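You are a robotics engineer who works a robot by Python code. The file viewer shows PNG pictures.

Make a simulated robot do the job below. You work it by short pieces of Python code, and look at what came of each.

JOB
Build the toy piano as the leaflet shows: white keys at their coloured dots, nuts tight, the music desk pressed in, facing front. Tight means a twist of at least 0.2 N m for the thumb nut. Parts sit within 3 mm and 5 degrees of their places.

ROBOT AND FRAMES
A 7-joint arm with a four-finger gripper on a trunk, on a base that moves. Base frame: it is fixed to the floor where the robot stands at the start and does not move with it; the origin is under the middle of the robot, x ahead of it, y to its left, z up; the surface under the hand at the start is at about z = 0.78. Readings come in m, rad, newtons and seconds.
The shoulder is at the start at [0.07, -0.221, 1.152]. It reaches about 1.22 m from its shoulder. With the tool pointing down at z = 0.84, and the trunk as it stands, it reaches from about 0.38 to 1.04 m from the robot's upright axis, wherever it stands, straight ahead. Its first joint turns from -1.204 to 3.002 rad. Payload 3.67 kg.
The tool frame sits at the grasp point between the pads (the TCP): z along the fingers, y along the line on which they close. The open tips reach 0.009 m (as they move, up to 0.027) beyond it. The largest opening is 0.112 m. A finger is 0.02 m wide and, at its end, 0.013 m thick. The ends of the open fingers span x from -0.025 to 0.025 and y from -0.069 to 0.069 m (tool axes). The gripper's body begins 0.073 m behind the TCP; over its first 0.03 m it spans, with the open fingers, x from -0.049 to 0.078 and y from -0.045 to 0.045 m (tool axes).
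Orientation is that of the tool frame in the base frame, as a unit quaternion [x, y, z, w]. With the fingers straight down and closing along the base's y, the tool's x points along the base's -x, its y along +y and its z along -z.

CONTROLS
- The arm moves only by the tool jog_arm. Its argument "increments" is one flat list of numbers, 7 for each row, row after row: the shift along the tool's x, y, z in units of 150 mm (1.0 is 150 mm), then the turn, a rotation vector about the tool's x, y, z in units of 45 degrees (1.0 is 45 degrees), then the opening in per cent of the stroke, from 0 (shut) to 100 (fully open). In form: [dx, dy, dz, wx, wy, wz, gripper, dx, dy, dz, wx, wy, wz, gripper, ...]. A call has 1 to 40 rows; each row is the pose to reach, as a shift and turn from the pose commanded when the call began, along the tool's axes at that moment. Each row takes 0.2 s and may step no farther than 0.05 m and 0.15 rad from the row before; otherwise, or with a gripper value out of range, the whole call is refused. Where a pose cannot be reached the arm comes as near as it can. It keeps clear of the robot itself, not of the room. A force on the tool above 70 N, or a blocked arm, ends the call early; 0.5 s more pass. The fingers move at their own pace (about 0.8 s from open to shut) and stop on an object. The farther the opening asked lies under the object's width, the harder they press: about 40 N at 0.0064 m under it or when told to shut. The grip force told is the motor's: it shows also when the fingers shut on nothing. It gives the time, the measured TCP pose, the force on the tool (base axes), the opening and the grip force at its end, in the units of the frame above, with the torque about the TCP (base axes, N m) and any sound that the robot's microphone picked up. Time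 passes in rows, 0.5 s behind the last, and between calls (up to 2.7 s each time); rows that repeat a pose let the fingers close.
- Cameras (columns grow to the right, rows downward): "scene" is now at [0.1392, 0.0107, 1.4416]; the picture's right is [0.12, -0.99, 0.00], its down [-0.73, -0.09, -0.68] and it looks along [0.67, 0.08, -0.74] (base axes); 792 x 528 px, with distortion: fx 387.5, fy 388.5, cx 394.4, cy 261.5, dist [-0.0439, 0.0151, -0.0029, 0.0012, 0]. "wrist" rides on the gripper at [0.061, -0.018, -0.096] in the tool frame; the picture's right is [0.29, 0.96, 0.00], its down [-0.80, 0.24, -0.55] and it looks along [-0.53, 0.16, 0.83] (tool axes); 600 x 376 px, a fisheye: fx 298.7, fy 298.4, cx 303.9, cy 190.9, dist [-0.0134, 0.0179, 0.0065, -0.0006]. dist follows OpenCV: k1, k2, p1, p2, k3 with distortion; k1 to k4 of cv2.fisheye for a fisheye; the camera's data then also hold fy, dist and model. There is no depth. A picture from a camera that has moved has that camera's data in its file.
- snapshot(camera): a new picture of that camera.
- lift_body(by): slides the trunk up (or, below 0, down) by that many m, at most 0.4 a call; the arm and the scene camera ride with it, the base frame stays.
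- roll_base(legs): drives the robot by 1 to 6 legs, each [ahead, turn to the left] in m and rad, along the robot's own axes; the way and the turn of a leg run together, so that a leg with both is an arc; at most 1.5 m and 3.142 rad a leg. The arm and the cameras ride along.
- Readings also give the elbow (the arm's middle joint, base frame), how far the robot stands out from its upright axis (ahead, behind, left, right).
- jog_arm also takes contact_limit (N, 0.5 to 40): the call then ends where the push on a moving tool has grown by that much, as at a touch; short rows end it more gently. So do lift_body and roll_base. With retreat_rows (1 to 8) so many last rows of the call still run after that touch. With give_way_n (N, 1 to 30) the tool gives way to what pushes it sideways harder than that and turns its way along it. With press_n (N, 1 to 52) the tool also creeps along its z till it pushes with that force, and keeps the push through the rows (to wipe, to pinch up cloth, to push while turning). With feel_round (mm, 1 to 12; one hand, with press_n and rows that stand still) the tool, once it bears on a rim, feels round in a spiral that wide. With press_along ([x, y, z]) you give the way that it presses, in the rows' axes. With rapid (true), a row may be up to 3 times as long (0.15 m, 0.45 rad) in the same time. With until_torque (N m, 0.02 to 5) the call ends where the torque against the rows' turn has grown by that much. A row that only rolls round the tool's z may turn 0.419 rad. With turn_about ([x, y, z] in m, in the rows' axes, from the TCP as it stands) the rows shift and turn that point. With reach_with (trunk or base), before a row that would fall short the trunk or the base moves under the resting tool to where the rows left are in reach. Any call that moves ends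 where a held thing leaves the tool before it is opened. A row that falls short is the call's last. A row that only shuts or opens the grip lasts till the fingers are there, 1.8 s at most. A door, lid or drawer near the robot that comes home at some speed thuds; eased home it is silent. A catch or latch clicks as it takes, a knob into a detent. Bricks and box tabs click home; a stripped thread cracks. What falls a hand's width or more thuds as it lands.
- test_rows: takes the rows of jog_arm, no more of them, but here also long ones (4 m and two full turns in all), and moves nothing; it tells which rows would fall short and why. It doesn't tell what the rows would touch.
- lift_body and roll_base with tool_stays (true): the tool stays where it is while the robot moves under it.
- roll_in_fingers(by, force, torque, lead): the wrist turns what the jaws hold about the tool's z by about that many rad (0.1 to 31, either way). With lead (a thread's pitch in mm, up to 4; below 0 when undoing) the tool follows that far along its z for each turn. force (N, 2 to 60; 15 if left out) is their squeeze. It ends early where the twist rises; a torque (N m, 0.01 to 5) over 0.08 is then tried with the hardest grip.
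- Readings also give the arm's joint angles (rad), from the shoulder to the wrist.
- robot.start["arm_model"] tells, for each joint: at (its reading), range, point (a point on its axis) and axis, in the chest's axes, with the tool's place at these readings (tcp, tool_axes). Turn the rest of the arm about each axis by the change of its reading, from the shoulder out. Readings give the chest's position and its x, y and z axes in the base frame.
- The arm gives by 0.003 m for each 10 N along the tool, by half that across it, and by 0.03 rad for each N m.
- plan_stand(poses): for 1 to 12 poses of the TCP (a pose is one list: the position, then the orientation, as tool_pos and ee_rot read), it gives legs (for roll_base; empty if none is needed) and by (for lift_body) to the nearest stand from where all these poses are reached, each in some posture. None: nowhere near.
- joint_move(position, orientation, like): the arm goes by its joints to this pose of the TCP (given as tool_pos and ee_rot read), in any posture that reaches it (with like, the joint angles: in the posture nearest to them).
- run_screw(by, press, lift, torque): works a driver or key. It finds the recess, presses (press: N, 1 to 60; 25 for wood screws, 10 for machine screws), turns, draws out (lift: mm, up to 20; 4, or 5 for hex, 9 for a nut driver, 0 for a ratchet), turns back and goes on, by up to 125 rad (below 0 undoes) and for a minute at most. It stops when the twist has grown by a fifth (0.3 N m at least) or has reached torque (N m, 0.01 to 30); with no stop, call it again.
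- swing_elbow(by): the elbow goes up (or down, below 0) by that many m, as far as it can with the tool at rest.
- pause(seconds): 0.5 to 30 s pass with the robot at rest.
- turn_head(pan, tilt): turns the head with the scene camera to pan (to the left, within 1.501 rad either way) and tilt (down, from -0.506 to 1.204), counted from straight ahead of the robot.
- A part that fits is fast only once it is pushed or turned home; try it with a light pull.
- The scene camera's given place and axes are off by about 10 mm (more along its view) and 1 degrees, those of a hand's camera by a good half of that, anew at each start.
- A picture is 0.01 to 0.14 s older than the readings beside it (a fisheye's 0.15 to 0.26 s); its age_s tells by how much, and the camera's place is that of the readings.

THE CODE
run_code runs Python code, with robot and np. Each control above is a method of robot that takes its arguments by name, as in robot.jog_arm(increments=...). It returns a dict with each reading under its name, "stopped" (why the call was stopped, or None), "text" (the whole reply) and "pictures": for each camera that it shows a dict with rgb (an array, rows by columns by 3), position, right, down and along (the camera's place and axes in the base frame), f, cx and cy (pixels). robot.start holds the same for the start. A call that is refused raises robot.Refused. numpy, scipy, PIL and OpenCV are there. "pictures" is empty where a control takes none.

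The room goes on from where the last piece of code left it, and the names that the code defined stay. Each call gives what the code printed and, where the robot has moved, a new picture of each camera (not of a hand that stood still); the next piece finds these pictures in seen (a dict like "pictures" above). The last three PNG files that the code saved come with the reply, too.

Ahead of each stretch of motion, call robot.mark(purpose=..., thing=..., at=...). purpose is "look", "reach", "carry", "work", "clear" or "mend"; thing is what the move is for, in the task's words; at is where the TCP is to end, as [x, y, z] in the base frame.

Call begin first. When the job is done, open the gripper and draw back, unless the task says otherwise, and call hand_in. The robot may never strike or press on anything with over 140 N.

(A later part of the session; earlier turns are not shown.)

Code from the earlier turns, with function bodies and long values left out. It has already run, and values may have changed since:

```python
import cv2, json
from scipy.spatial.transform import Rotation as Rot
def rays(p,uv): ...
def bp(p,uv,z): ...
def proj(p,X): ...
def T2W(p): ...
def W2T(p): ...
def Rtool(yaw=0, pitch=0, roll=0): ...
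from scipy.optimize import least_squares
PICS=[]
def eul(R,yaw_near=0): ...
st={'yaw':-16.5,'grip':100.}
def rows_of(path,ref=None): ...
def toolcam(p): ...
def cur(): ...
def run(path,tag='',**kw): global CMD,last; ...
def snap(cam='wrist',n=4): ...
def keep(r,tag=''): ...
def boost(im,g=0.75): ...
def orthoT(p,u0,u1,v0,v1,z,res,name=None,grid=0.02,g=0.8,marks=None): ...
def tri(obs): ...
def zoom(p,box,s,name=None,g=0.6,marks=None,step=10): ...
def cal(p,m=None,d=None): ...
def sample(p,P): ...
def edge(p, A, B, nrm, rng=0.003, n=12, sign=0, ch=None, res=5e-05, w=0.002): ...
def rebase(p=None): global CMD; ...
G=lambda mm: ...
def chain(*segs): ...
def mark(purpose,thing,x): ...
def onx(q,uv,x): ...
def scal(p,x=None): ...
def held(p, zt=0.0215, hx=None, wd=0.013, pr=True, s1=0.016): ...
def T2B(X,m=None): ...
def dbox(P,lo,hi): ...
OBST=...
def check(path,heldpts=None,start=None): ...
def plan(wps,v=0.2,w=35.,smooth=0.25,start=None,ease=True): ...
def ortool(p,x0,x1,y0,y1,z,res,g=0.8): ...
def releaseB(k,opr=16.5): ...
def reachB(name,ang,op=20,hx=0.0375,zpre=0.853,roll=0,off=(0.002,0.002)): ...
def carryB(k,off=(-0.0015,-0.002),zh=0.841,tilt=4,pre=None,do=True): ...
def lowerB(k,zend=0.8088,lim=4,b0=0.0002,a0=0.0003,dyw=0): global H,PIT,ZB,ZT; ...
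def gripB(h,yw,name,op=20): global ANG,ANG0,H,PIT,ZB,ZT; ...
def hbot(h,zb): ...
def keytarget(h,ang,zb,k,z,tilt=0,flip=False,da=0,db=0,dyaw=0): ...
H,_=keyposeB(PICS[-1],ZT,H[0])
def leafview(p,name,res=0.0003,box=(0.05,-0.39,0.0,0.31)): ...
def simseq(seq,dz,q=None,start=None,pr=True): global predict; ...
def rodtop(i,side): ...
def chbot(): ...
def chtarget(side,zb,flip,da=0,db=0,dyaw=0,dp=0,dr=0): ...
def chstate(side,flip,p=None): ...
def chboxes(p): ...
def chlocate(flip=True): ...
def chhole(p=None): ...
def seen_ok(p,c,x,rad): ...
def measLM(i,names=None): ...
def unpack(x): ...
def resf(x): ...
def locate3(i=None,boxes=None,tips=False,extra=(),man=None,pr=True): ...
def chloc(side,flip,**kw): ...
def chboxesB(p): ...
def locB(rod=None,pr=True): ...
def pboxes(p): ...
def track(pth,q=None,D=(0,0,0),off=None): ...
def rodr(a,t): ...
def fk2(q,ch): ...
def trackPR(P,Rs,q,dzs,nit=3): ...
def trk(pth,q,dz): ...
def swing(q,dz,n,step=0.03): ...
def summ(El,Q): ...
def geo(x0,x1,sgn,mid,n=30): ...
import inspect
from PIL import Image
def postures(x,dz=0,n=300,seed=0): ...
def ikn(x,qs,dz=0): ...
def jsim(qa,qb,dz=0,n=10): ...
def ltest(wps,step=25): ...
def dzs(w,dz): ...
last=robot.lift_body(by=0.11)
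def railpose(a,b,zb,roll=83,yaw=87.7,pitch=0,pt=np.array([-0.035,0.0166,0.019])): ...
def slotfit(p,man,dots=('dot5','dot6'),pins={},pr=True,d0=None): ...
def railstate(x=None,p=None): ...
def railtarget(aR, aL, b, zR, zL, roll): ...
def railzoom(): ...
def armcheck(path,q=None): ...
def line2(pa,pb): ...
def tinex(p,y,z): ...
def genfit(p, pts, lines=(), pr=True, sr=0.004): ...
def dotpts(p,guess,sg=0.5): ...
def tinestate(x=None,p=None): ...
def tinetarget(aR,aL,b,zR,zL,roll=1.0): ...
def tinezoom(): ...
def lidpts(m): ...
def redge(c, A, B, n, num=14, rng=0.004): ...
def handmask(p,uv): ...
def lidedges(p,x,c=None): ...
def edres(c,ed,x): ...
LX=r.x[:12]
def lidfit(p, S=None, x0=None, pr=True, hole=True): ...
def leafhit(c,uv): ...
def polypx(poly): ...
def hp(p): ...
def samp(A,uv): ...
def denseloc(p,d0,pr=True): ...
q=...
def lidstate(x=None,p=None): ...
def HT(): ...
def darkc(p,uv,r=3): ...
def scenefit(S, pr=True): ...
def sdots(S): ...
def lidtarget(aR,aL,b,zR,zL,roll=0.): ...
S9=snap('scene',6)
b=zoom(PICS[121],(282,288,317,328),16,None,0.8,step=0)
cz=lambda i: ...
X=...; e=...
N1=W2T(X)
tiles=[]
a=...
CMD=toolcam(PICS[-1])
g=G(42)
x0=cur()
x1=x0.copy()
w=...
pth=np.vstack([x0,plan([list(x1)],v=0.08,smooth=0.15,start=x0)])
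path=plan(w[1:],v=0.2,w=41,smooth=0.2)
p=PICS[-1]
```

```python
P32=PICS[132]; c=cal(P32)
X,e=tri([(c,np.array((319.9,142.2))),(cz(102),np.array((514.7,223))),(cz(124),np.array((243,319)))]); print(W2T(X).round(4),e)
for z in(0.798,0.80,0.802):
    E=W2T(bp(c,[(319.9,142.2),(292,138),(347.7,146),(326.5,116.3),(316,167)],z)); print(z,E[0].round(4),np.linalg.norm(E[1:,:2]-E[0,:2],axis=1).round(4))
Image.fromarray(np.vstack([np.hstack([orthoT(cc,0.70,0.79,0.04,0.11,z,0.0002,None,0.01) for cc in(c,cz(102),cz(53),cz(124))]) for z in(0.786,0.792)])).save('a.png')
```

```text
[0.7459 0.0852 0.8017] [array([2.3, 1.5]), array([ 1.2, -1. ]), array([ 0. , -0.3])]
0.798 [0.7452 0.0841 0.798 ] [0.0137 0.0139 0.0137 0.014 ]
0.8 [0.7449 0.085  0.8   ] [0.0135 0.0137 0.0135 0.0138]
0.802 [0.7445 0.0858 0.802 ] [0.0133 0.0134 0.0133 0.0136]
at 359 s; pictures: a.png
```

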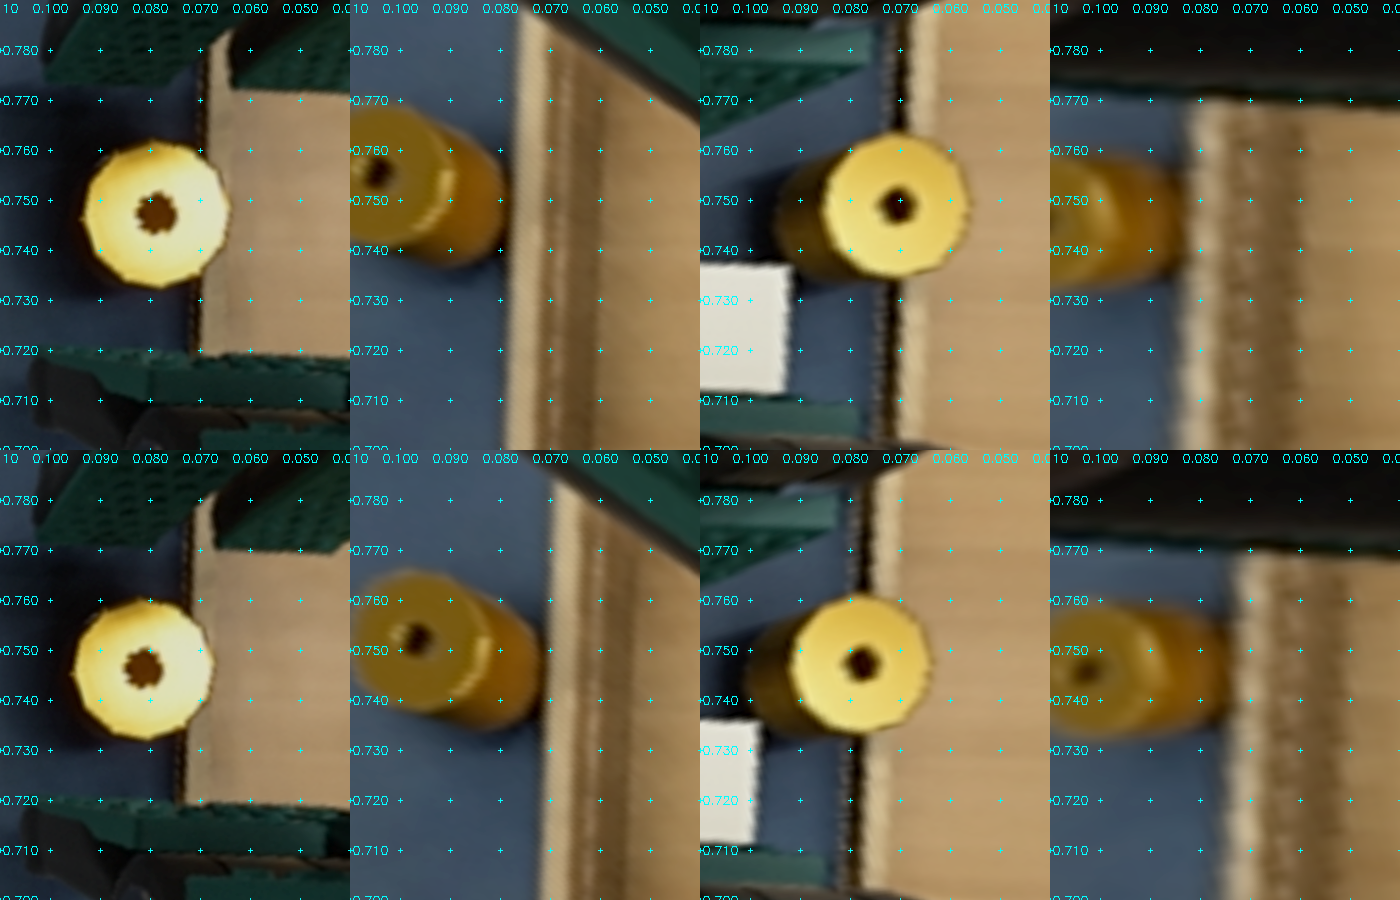

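```python
rebase(P32); g=G(36)
xg=[0.7448,0.0853,0.8192,-92,0,0,g]
path=chain(([[0.7448,0.0853,0.831,-92,0,0,g],xg+[0.025]],dict(v=0.035,smooth=0.15)),('grip',G(19),2)); mark('reach','thumb nut',xg); run(path,'nut1 grip')
p=PICS[-1]; zoom(p,(240,80,400,230),6,'a.png',0.7); Image.fromarray(ortool(p,-0.03,0.03,-0.03,0.03,0.0184,0.00008)).save('b.png')
```

```text
stopped: None | t 360.6 | T [0.7473 0.085  0.8201] | F [2.2, -1.0, 4.0] M [-0.08, -0.13, -0.03] | w 0.0232 18.9
  q [1.745, 0.237, 0.52, 1.695, 1.698, 0.56, 0.007] elbowT [ 0.707 -0.17   1.445] ['mean force: [1.66, -0.33, 3.87]']
  # 133 cam-derived T [0.7466 0.085  0.8187] [-92.1    0.22   0.18] | minus cmd mm [ 1.8 -0.3 -0.5] read-cmd [ 2.5 -0.3  0.9]
at 361 s; pictures: scene, wrist, a.png, b.png
```

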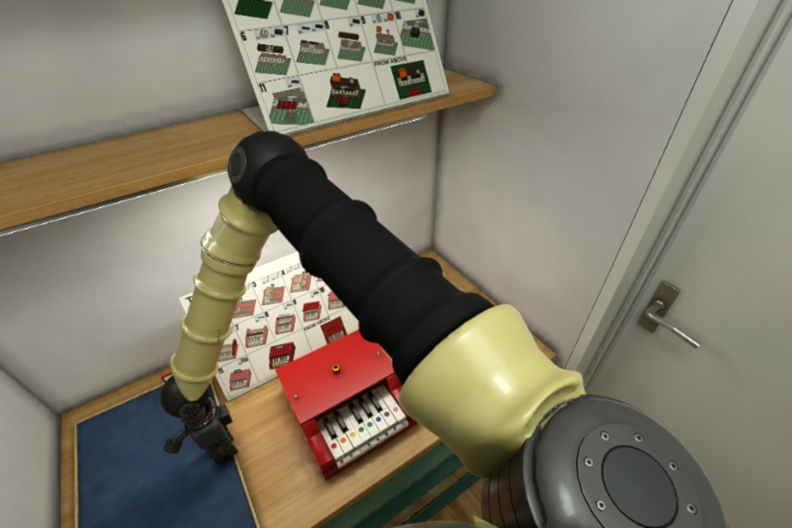

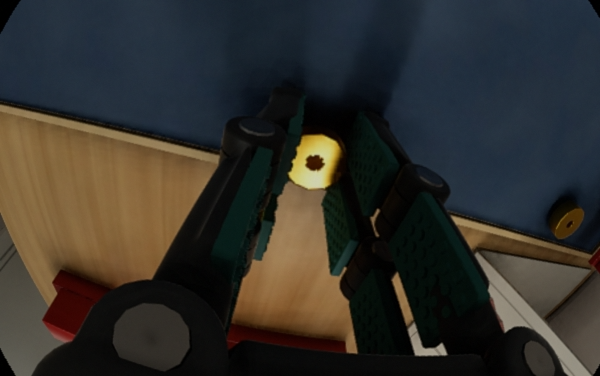

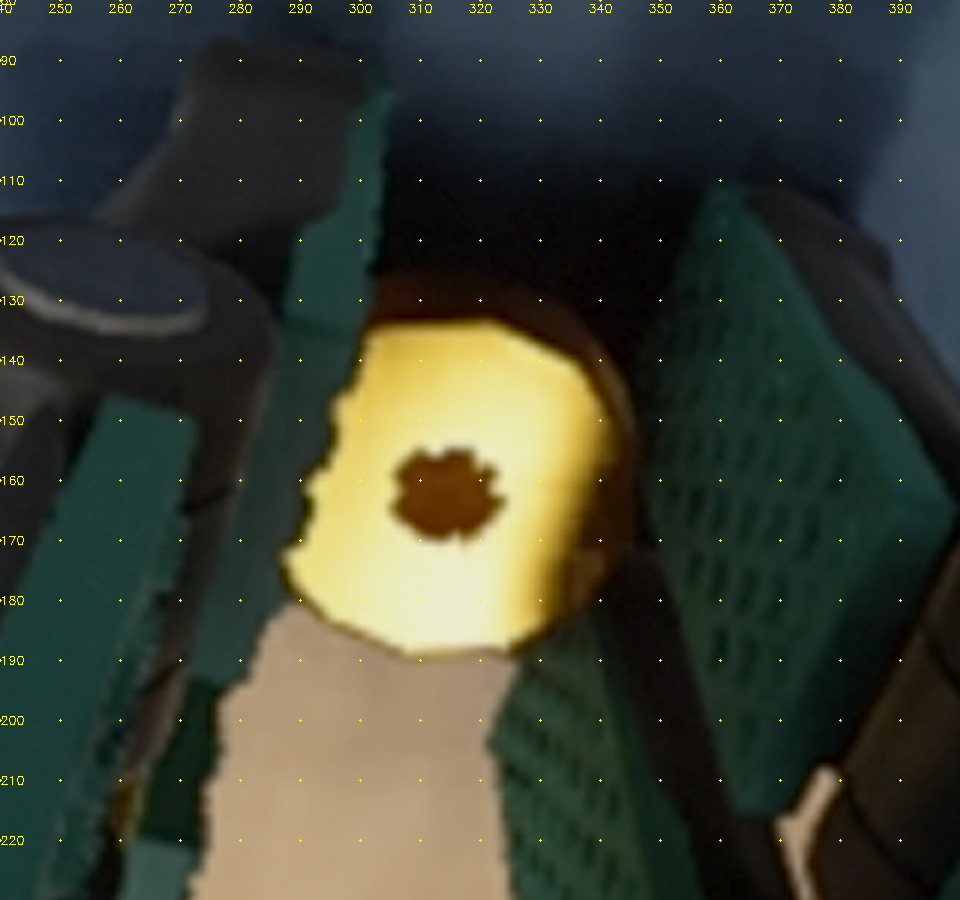

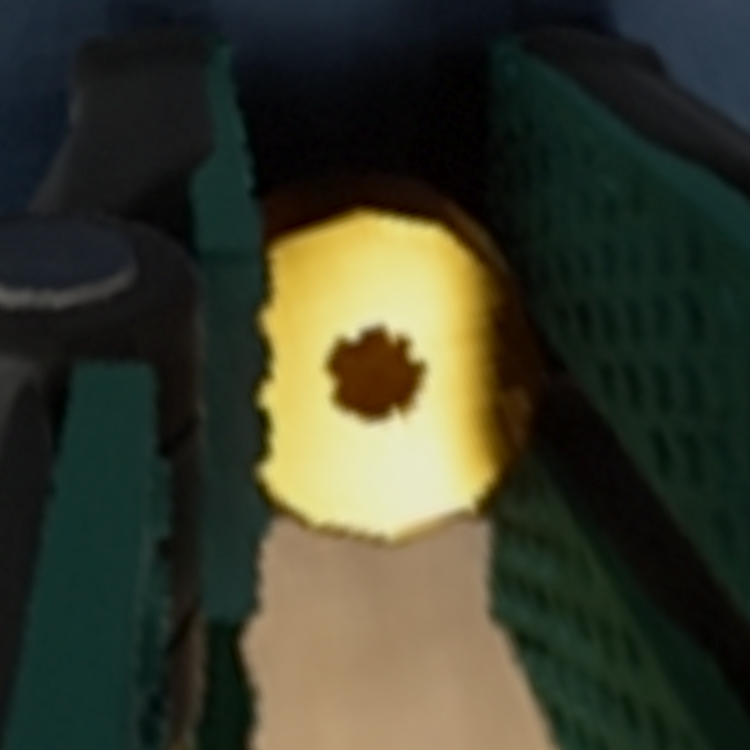

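```python
rebase(); g=G(17); x0=cur(); x0[6]=g
NP=np.array([[0.013*np.cos(a),0.013*np.sin(a),z] for a in np.arange(8)*np.pi/4 for z in(0.018,0.036)]+[[0,0,0.036]])
xh=[0.7162,-0.3274,0.927,-92.3,0,0,g]
w=[[x0[0],x0[1],0.85,-92,0,0,g,0.12],[0.738,0.03,0.945,-92,0,0,g],[0.728,-0.08,0.958,-92,0,0,g],[0.717,-0.32,0.952,-92.3,0,0,g],xh+[0.06]]
path=plan(w,v=0.22,smooth=0.25,start=x0); check(path,NP); El,Q=armcheck(path); mark('carry','thumb nut',xh); run(path,'nut1 hover')
p=PICS[-1]; zoom(p,(260,90,380,210),8,'a.png',0.7); Image.fromarray(boost(p['rgb'],0.7)).resize((1200,752),Image.LANCZOS).save('b.png')
```

```text
rows 17 clearance mm: {'hand-rodR': (15, 17.0), 'hand-cheekR': (35, 17.0), 'hand-lid': (25, 17.0), 'held-rodL': (35, 7.4), 'held-rodR': (5, 17.0), 'held-cheekR': (26, 17.0), 'held-rail': (40, 17.0), 'held-lid': (16, 17.0)}
elbow end [ 0.556 -0.528  1.556] min v -0.529 max u 0.705 q end [ 2.24  0.92  0.05  2.02  1.58  0.56 -0.49] limit margin [0.69 0.64 2.04 0.44 1.14 1.39 2.5 ]
forearm clearance {'shelf': (np.float64(0.071), 1)}
stopped: None | t 364.4 | T [ 0.719  -0.3289  0.9237] | F [0.4, 0.6, -0.5] M [0.03, 0.0, -0.02] | w 0.0225 30.8
  q [2.231, 0.925, 0.052, 2.016, 1.585, 0.553, -0.504] elbowT [ 0.555 -0.53   1.551] []
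  # 134 cam-derived T [ 0.7181 -0.3281  0.9225] [-92.07  -0.44  -0.04] | minus cmd mm [ 1.9 -0.7 -4.5] read-cmd [ 2.8 -1.5 -3.3]
at 364 s; pictures: scene, wrist, a.png, b.png
```

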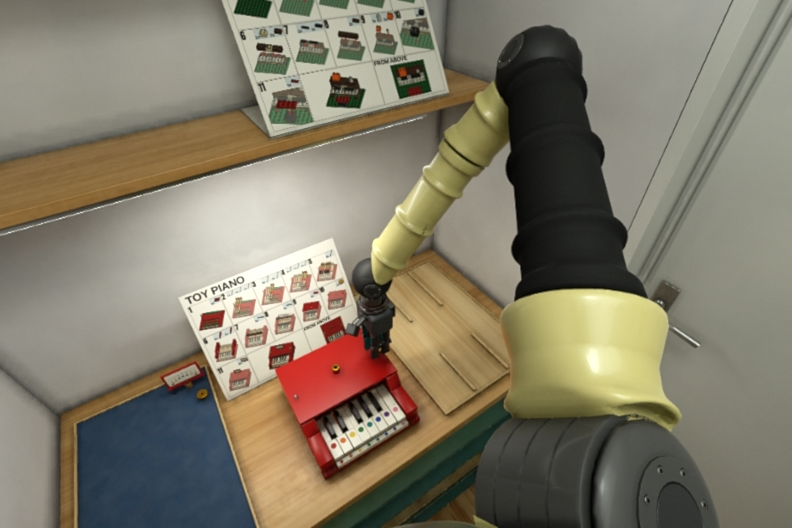

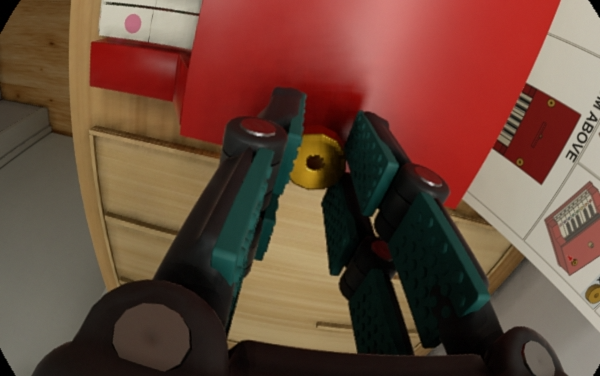

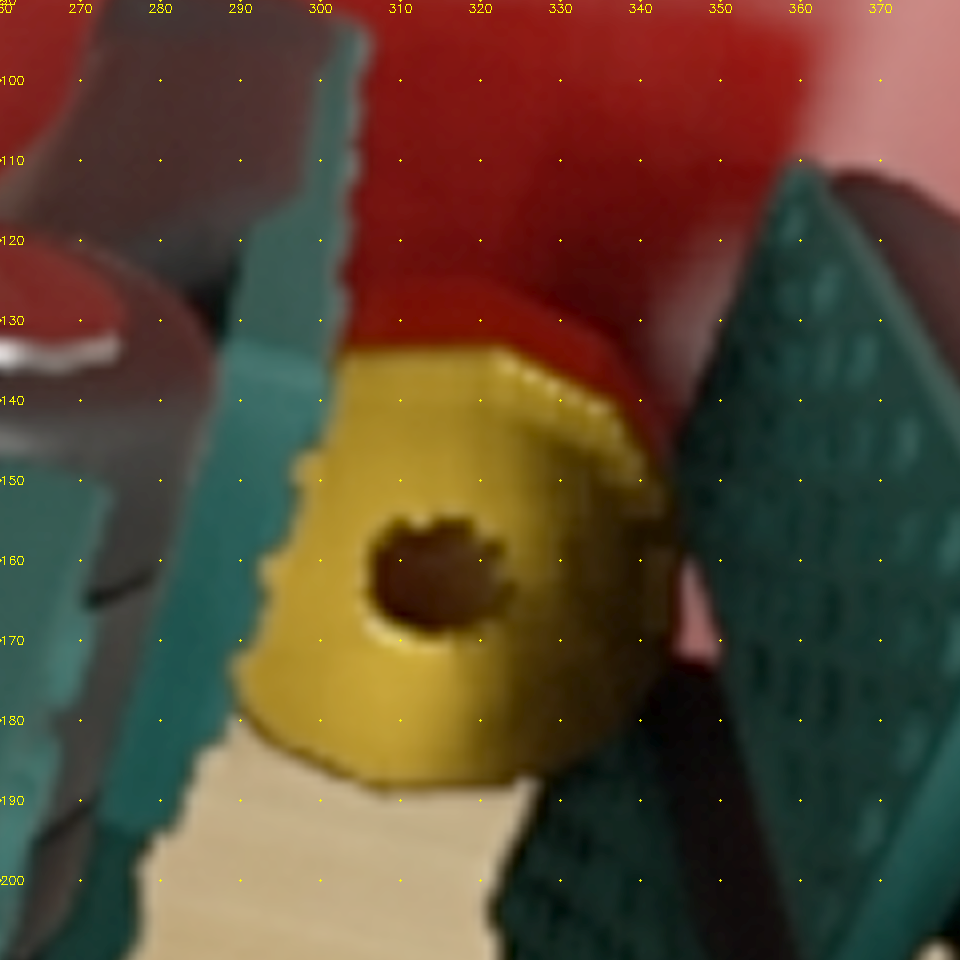

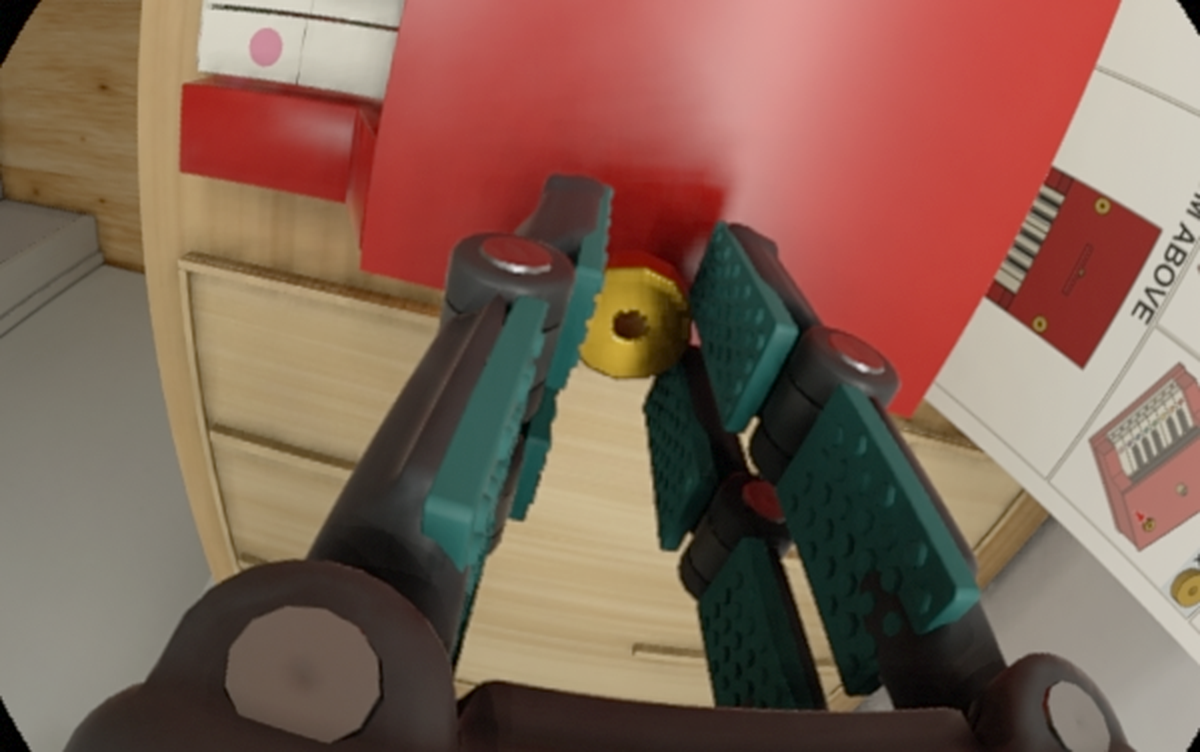

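```python
def lidedges2(p,x,c):
    R=Rot.from_euler('ZYX',x[3:6],degrees=True).as_matrix(); ha,af,ab,hb=x[6:10]; out=[]; im=p['rgb'].astype(float)
    for nm,A,B,n in(('F',(af,-0.125,0),(af,0.125,0),(-1,0,0)),('B',(ab,-0.125,0),(ab,0.125,0),(1,0,0)),('L',(af+0.004,hb,0),(ab-0.004,hb,0),(0,1,0)),('R',(af+0.004,-hb,0),(ab-0.004,-hb,0),(0,-1,0))):
        n=R@np.array(n,float); E,S=edge(c,R@A+x[:3],R@B+x[:3],n,0.004,42,sign=-1,ch=(1,-1,0),w=0.001); uv=proj(c,T2W(E))
        ins=sample(p if False else c,T2W(E-0.002*n)); outs=sample(c,T2W(E+0.002*n)); front=(W2T(c['along'])@(E-W2T(c['position'])).T)>0
        ok=handmask(p,uv)&front&(ins[:,0]>1.35*ins[:,1])&(ins[:,0]>70)&(outs[:,0]<1.55*outs[:,1])&(outs.max(1)>60); out+=[(nm,u) for u in uv[ok]]
    return out
def edres2(c,ed,x):
    R=Rot.from_euler('ZYX',x[3:6],degrees=True).as_matrix(); o=(W2T(c['position'])-x[:3])@R; D=W2T(rays(c,np.array([e[1] for e in ed])))@R; t=-o[2]/D[:,2]; X=o+D*t[:,None]
    ha,af,ab,hb=x[6:10]; return np.array([{'F':X[k,0]-af,'B':X[k,0]-ab,'L':X[k,1]-hb,'R':X[k,1]+hb}[e[0]] for k,e in enumerate(ed)])/t*298
LW=np.r_[0.7358,-0.2163,0.874,-2.3,0,0,LX[6:]]
def lidloc(p,pts={},x0=None,pr=True,draw=True):
    c=cal(p,d=np.zeros(6)); t,R=toolcam(p); x=(LW if x0 is None else x0).copy(); L=lidpts(x[6:]); L['tR']=(x[6],-x[11],0.012); L['tL']=(x[6],x[11],0.012)
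    for it in range(3):
        ed=lidedges2(p,x,c)
        def f(y):
            R_=Rot.from_euler('ZYX',y[3:6],degrees=True).as_matrix(); r=[edres2(c,ed,np.r_[y,x[6:]])/0.4,y[4:6]/0.2,(y[:3]-LW[:3])/0.004]
            if pts: r.append((proj(c,T2W(np.array([L[n] for n in pts])@R_.T+y[:3]))-np.array(list(pts.values()))).ravel()/0.3)
            return np.concatenate(r)
        r=least_squares(f,x[:6],x_scale=[1e-3]*3+[1]*3,loss='soft_l1'); x[:6]=r.x
    Rl=Rot.from_euler('ZYX',x[3:6],degrees=True).as_matrix(); P={k:Rl@np.array(v)+x[:3] for k,v in L.items()}; p['lid']=x; p['d']=np.zeros(6)
    if pr: print({k:sum(e[0]==k for e in ed) for k in'FBLR'},'rms %.2f'%np.sqrt((r.fun**2).mean()),'lid',x[:6].round(4),'\n in tool mm:',{k:((T2W(P[k])-t)@R*1e3).round(1).tolist() for k in('tR','tL','S')},'\n T:',{k:P[k].round(4).tolist() for k in('tR','tL','S')})
    if draw: zoom(p,(0,0,600,376),2.2,'c.png',0.7,marks=[e[1] for e in ed]+list(proj(c,T2W(np.array(list(P.values()))))),step=0)
    return P
P34=PICS[134]; P=lidloc(P34,pts={'FR':(180.5,135.2)}); q=held(P34); print('nut',(bp(q,[(314.6,162)],0.0184)*1e3).round(1))
_=lidloc(PICS[131],pts={'S':(314,138.2)},draw=False); print(proj(cal(PICS[131]),T2W(np.array([_['tL'],_['hL']]))))
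a=zoom(P34,(165,100,225,160),12,None,0.7); b=zoom(PICS[131],(265,250,325,310),12,None,0.7); Image.fromarray(np.hstack([a,b])).save('a.png')
```

```text
Traceback (most recent call last):
  File "code247", line 25, in <module>
    P34=PICS[134]; P=lidloc(P34,pts={'FR':(180.5,135.2)}); q=held(P34); print('nut',(bp(q,[(314.6,162)],0.0184)*1e3).round(1))
                     ~~~~~~^^^^^^^^^^^^^^^^^^^^^^^^^^^^^^
  File "code247", line 15, in lidloc
    ed=lidedges2(p,x,c)
  File "code247", line 5, in lidedges2
    ins=sample(p if False else c,T2W(E-0.002*n)); outs=sample(c,T2W(E+0.002*n)); front=(W2T(c['along'])@(E-W2T(c['position'])).T)>0
  File "code18", line 3, in sample
    uv=proj(p,P.reshape(-1,3)).astype(np.float32).reshape(P.shape[0],P.shape[1],2)
ValueError: cannot reshape array of size 84 into shape (42,3,2)
at 364 s; pictures: none, as the robot has not moved
```

```python
src=inspect.getsource(lidedges2).replace("sample(p if False else c,T2W(E-0.002*n))","sample(c,T2W(E-0.002*n)[None])[0].astype(float)").replace("sample(c,T2W(E+0.002*n))","sample(c,T2W(E+0.002*n)[None])[0].astype(float)")
exec(src)
P34=PICS[134]; P=lidloc(P34,pts={'FR':(180.5,135.2)}); q=held(P34); print('nut',(bp(q,[(314.6,162)],0.0184)*1e3).round(1))
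_=lidloc(PICS[131],pts={'S':(314,138.2)},draw=False); print(proj(cal(PICS[131]),T2W(np.array([_['tL'],_['hL']]))))
a=zoom(P34,(165,100,225,160),12,None,0.7); b=zoom(PICS[131],(265,250,325,310),12,None,0.7); Image.fromarray(np.hstack([a,b])).save('a.png')
```

```text
{'F': 5, 'B': 18, 'L': 0, 'R': 6} rms 0.74 lid [ 0.7345 -0.2175  0.8749 -2.396  -0.0183  0.2291] 
 in tool mm: {'tR': [-1.0, -3.3, 36.1], 'tL': [222.7, -2.0, 36.9], 'S': [110.8, 12.4, 31.0]} 
 T: {'tR': [0.7148, -0.3287, 0.8865], 'tL': [0.7242, -0.1052, 0.8873], 'S': [0.7345, -0.2176, 0.8924]}
nut [[ 0.3 -0.  18.4]]
{'F': 8, 'B': 26, 'L': 24, 'R': 0} rms 0.80 lid [ 0.736  -0.2178  0.8747 -2.5145 -0.0038  0.0367] 
 in tool mm: {'tR': [113.1, 15.5, 46.4], 'tL': [-110.5, 14.6, 45.4], 'S': [1.4, -0.0, 40.5]} 
 T: {'tR': [0.716, -0.3288, 0.8867], 'tL': [0.7259, -0.1054, 0.8868], 'S': [0.736, -0.2178, 0.8922]}
[[285.5597 281.4318]
 [286.2837 269.0449]]
at 364 s; pictures: c.png, a.png
```

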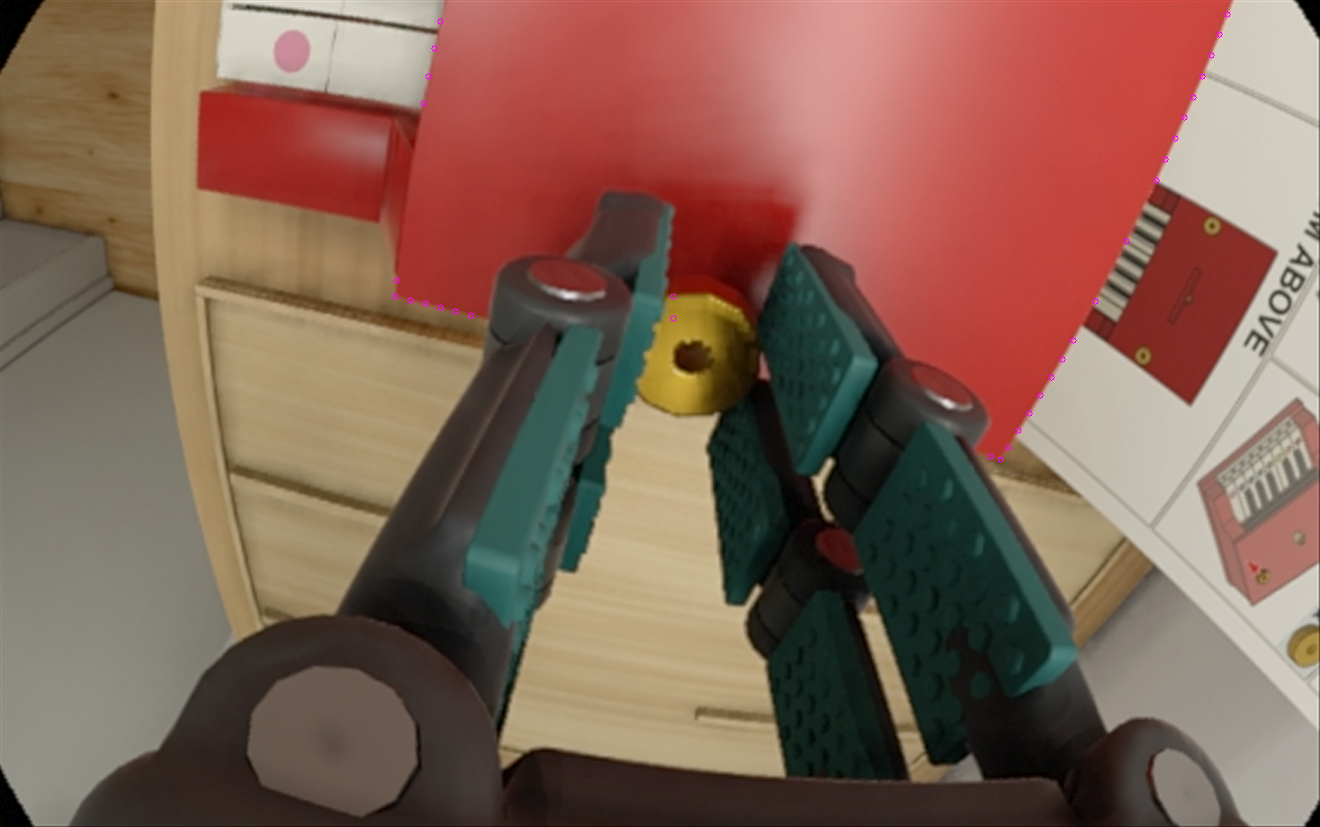

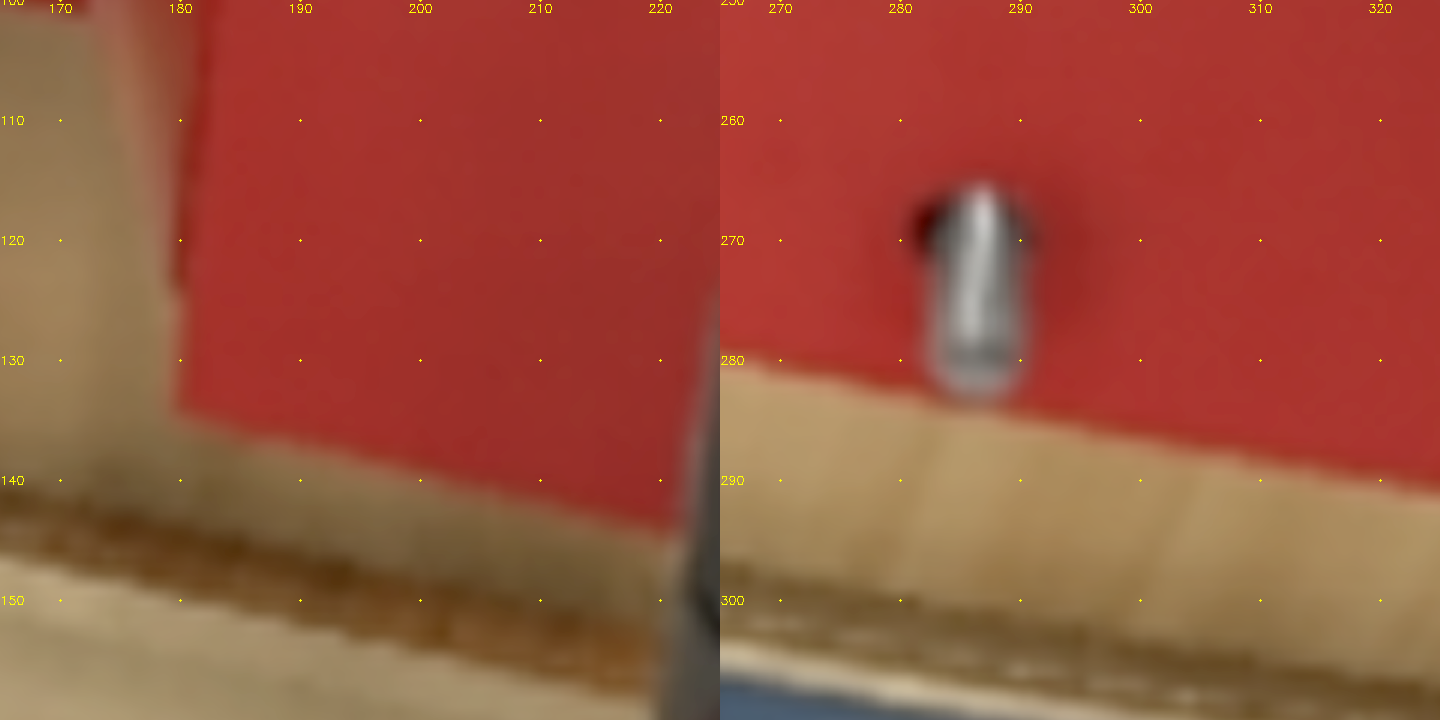

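```python
rebase(P34); x0=cur(); xa=np.r_[P['tR'][0],P['tR'][1]-0.0003,0.9232,-92.1,0,0,g]; print(x0.round(4),xa.round(4))
zs=[0,0,0.001,0.0025,0.004,0.0055,0.007,0.0085,0.010,0.0115,0.013,0.0145]
path=np.array([xa-[0,0,dz,0,0,0,0] for dz in zs]); mark('carry','thumb nut',path[-1]); run(path,'nut1 on',contact_limit=3)
P=lidloc(PICS[-1],x0=P34['lid']); zoom(PICS[-1],(260,90,380,210),8,'a.png',0.7);
```

```text
[  0.7181  -0.3281   0.9225 -92.0707  -0.442   -0.0414  15.1515] [  0.7148  -0.329    0.9232 -92.1      0.       0.      15.1515]
stopped: stopped in row 12: the force on the tool changed by as much as was asked; the commanded pose now lies on the row's line, as far along as the tool got | t 367.5 | T [ 0.7148 -0.3299  0.9121] | F [1.1, -0.1, 0.1] M [-0.01, 0.03, 0.03] | w 0.0225 30.6
  q [2.199, 0.916, 0.059, 2.007, 1.567, 0.543, -0.487] elbowT [ 0.562 -0.526  1.545] []
time_s: 367.5
tool_pos: [0.7791, -0.1133, 0.9121]
ee_rot: [0.612, 0.791, -0.002, -0.002]
force: [1.1, -0.1, 0.1]
moment: [-0.01, 0.03, 0.03]
gripper_width: 0.0225
gripper_force: 30.6
joint angles: [2.199, 0.916, 0.059, 2.007, 1.567, 0.543, -0.487]
elbow: [0.6881, -0.3445, 1.5453]
joints allow a turn about the tool's z of: [3.491, -2.443]
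trunk travel left (down, up): [-0.836, 0.004]
robot x, y, heading: [0.0613, 0.0179, 0.54]
stands out: [0.617, 0.28, 0.3, 0.73]
chest position: [0.0628, 0.0174, 1.3875]
chest axes: [[0.856, 0.5169, -0.0003], [-0.5169, 0.856, 0.0008], [0.0007, -0.0005, 1.0]]
head pan, tilt: [-0.852, 0.7]
stopped in row 12: the force on the tool changed by as much as was asked; the commanded pose now lies on the row's line, as far along as the tool got
  # 135 cam-derived T [ 0.7146 -0.3291  0.9113] [-92.03   0.08   0.4 ] | minus cmd mm [0. 0. 0.] read-cmd [ 0.2 -0.8  0.8]
{'F': 6, 'B': 19, 'L': 0, 'R': 3} rms 0.45 lid [ 0.7346 -0.218   0.8752 -2.5386  0.1025 -0.0332] 
 in tool mm: {'tR': [0.0, 0.2, 24.0], 'tL': [223.7, 2.1, 23.8], 'S': [111.7, 16.2, 18.3]} 
 T: {'tR': [0.7146, -0.3291, 0.8873], 'tL': [0.7245, -0.1056, 0.8872], 'S': [0.7346, -0.218, 0.8927]}
at 368 s; pictures: scene, wrist, c.png, a.png
```

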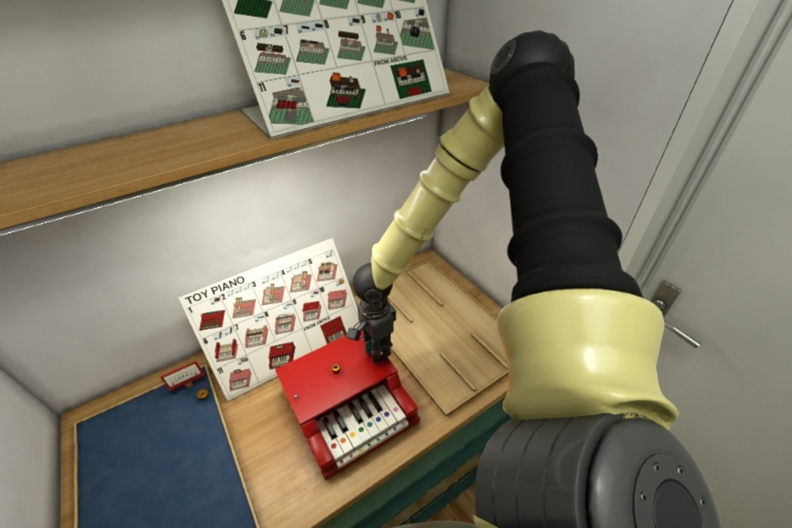

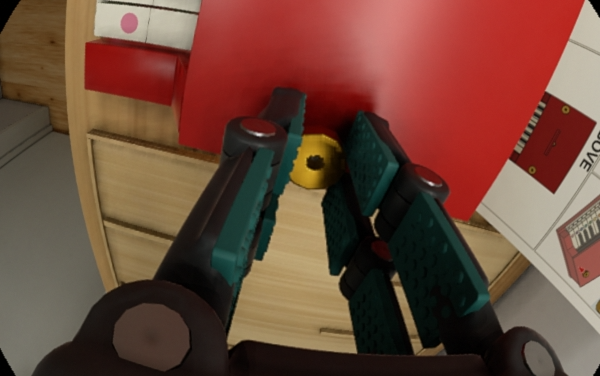

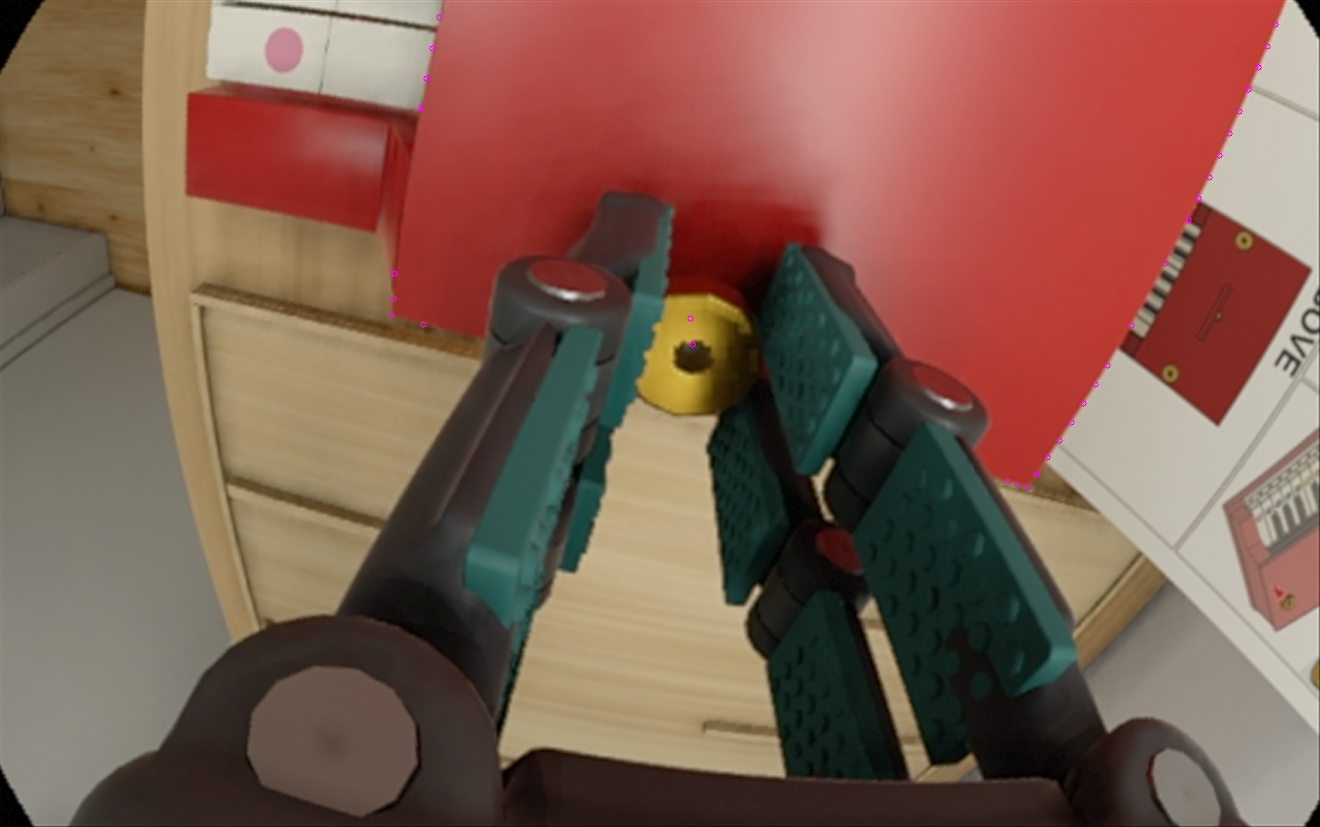

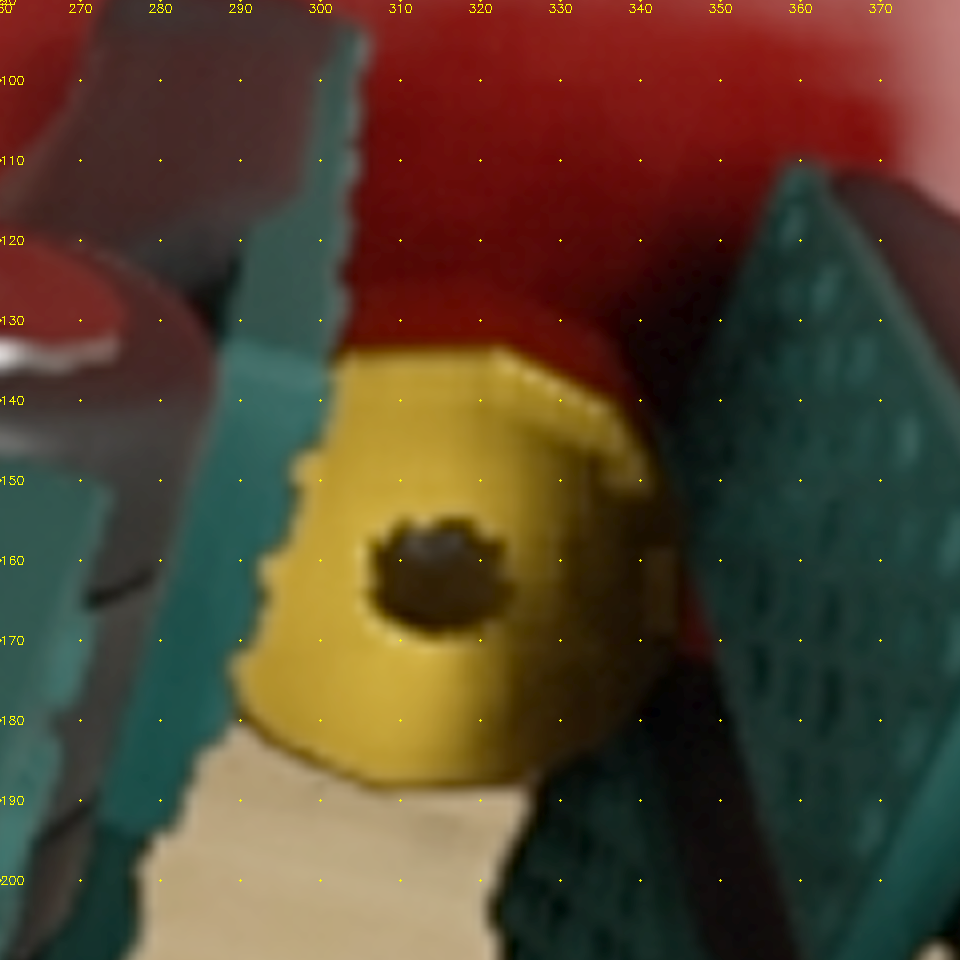

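```python
def rollnut(tag,**kw):
    global last,CMD
    mark('work','thumb nut',cur()); last=robot.roll_in_fingers(**kw); p=keep(last,tag); print(last['text']); CMD=toolcam(p); st['yaw']=eul(CMD[1],st['yaw'])[0]; st['grip']=G(last['gripper_width']*1e3); print(cur().round(4))
    Image.fromarray(boost(p['rgb'],0.7)).resize((1200,752),Image.LANCZOS).save('b.png'); zoom(p,(260,90,380,210),8,'a.png',0.7)
rollnut('nut1 turned',by=31,force=15,torque=0.3,lead=1.0)
```

```text
time_s: 430.5
tool_pos: [0.7791, -0.113, 0.9065]
ee_rot: [0.785, -0.619, -0.001, 0.0]
force: [-0.1, 0.3, -0.1]
mean force: [0.29, 0.17, -0.36]
moment: [-0.02, -0.02, 0.03]
gripper_width: 0.0349
gripper_force: 0.0
joint angles: [2.171, 1.014, 0.147, 2.005, 1.497, 0.637, 2.677]
elbow: [0.6783, -0.3803, 1.517]
trunk travel left (down, up): [-0.836, 0.004]
robot x, y, heading: [0.0612, 0.0179, 0.54]
stands out: [0.616, 0.28, 0.3, 0.758]
chest position: [0.0625, 0.0174, 1.3875]
chest axes: [[0.8561, 0.5169, -0.0002], [-0.5169, 0.8561, 0.0007], [0.0005, -0.0005, 1.0]]
head pan, tilt: [-0.852, 0.7]
fingers rolled: 21.991
strokes: 8
[ 0.7154 -0.3284  0.9061 86.9847  0.158   0.0365 31.1052]
at 431 s; pictures: scene, wrist, b.png, a.png
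```

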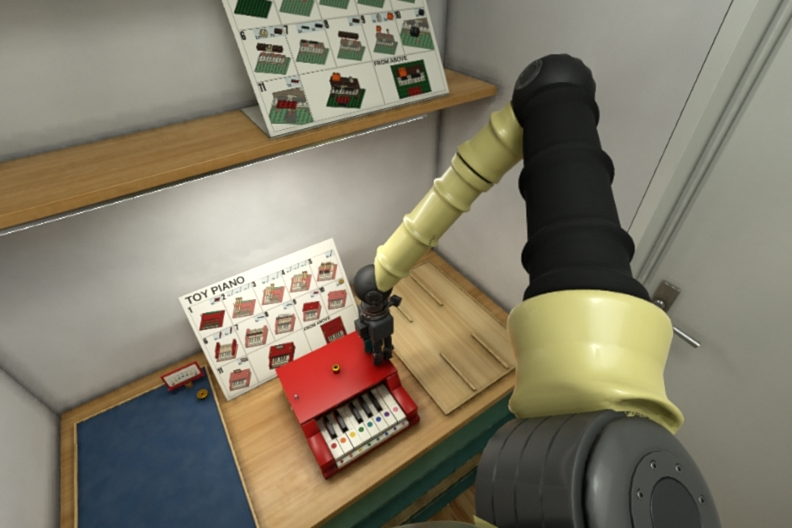

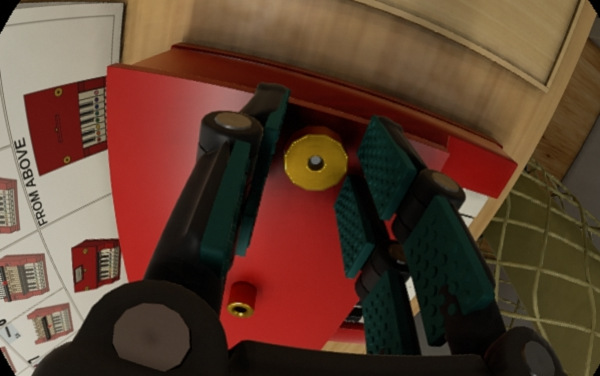

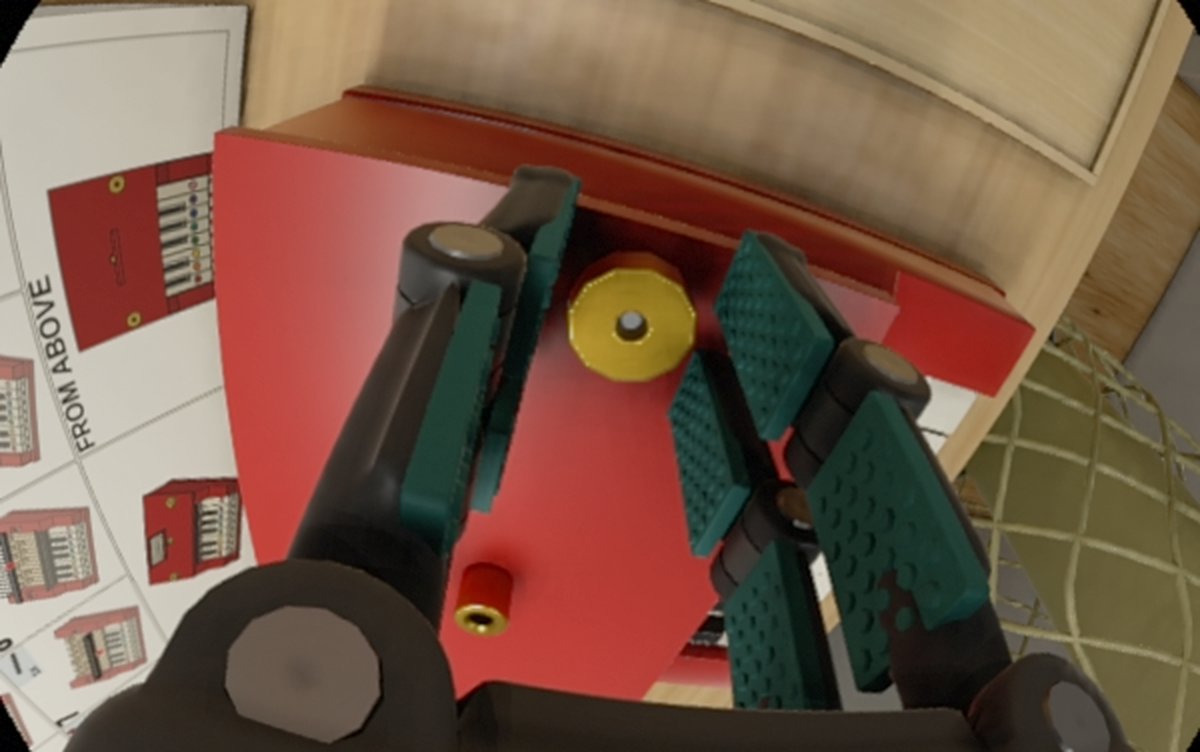

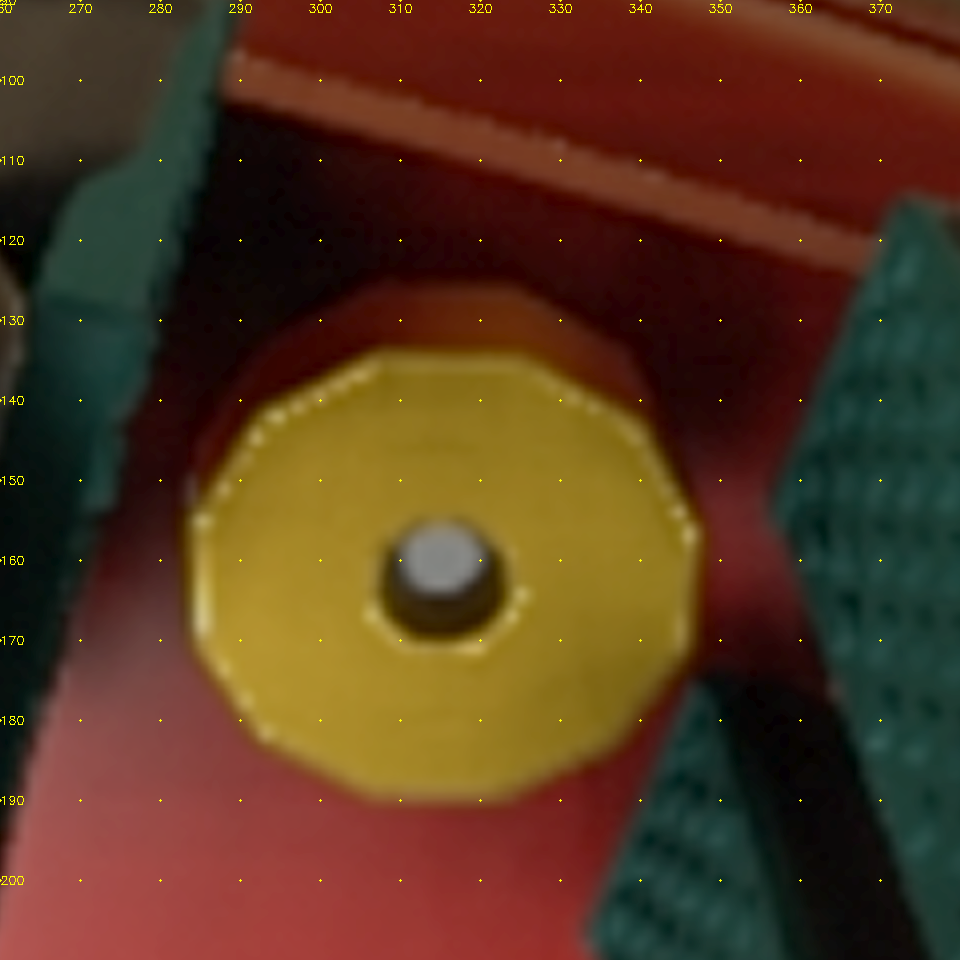

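```python
st['yaw']=-273; P=lidloc(PICS[-1],pts={'S':(241.3,310.3)},x0=P34['lid']); q=held(PICS[-1]); print(cur())
for z in(0.018,0.019,0.02): print((bp(q,[(315.3,162.5),(283.3,162),(347.5,162)],z)*1e3).round(1).tolist())
print((onx(q,[(315,159.8)],0.0)*1e3).round(1))
S10=snap('scene',6); zoom(S10,(345,330,415,390),14,'a.png',0.7,step=0);
```

```text
{'F': 2, 'B': 22, 'L': 0, 'R': 2} rms 3.91 lid [ 0.7346 -0.2174  0.8742 -2.7938 -0.3302 -0.4609] 
 in tool mm: {'tR': [-0.1, 1.4, 19.0], 'tL': [-223.7, 2.2, 21.5], 'S': [-112.0, -13.2, 14.7]} 
 T: {'tR': [0.714, -0.3282, 0.887], 'tL': [0.7249, -0.1048, 0.8852], 'S': [0.7345, -0.2172, 0.8917]}
[   0.7154   -0.3284    0.9061 -273.0153    0.158     0.0365   31.1052]
[[0.4, 0.3, 18.0], [-3.1, -12.4, 18.0], [4.5, 12.9, 18.0]]
[[-0.1, 0.5, 19.0], [-3.7, -12.3, 19.0], [4.0, 13.2, 19.0]]
[[-0.6, 0.7, 20.0], [-4.2, -12.2, 20.0], [3.6, 13.5, 20.0]]
[[ 0.   0.4 21.1]]
at 431 s; pictures: c.png, a.png
```

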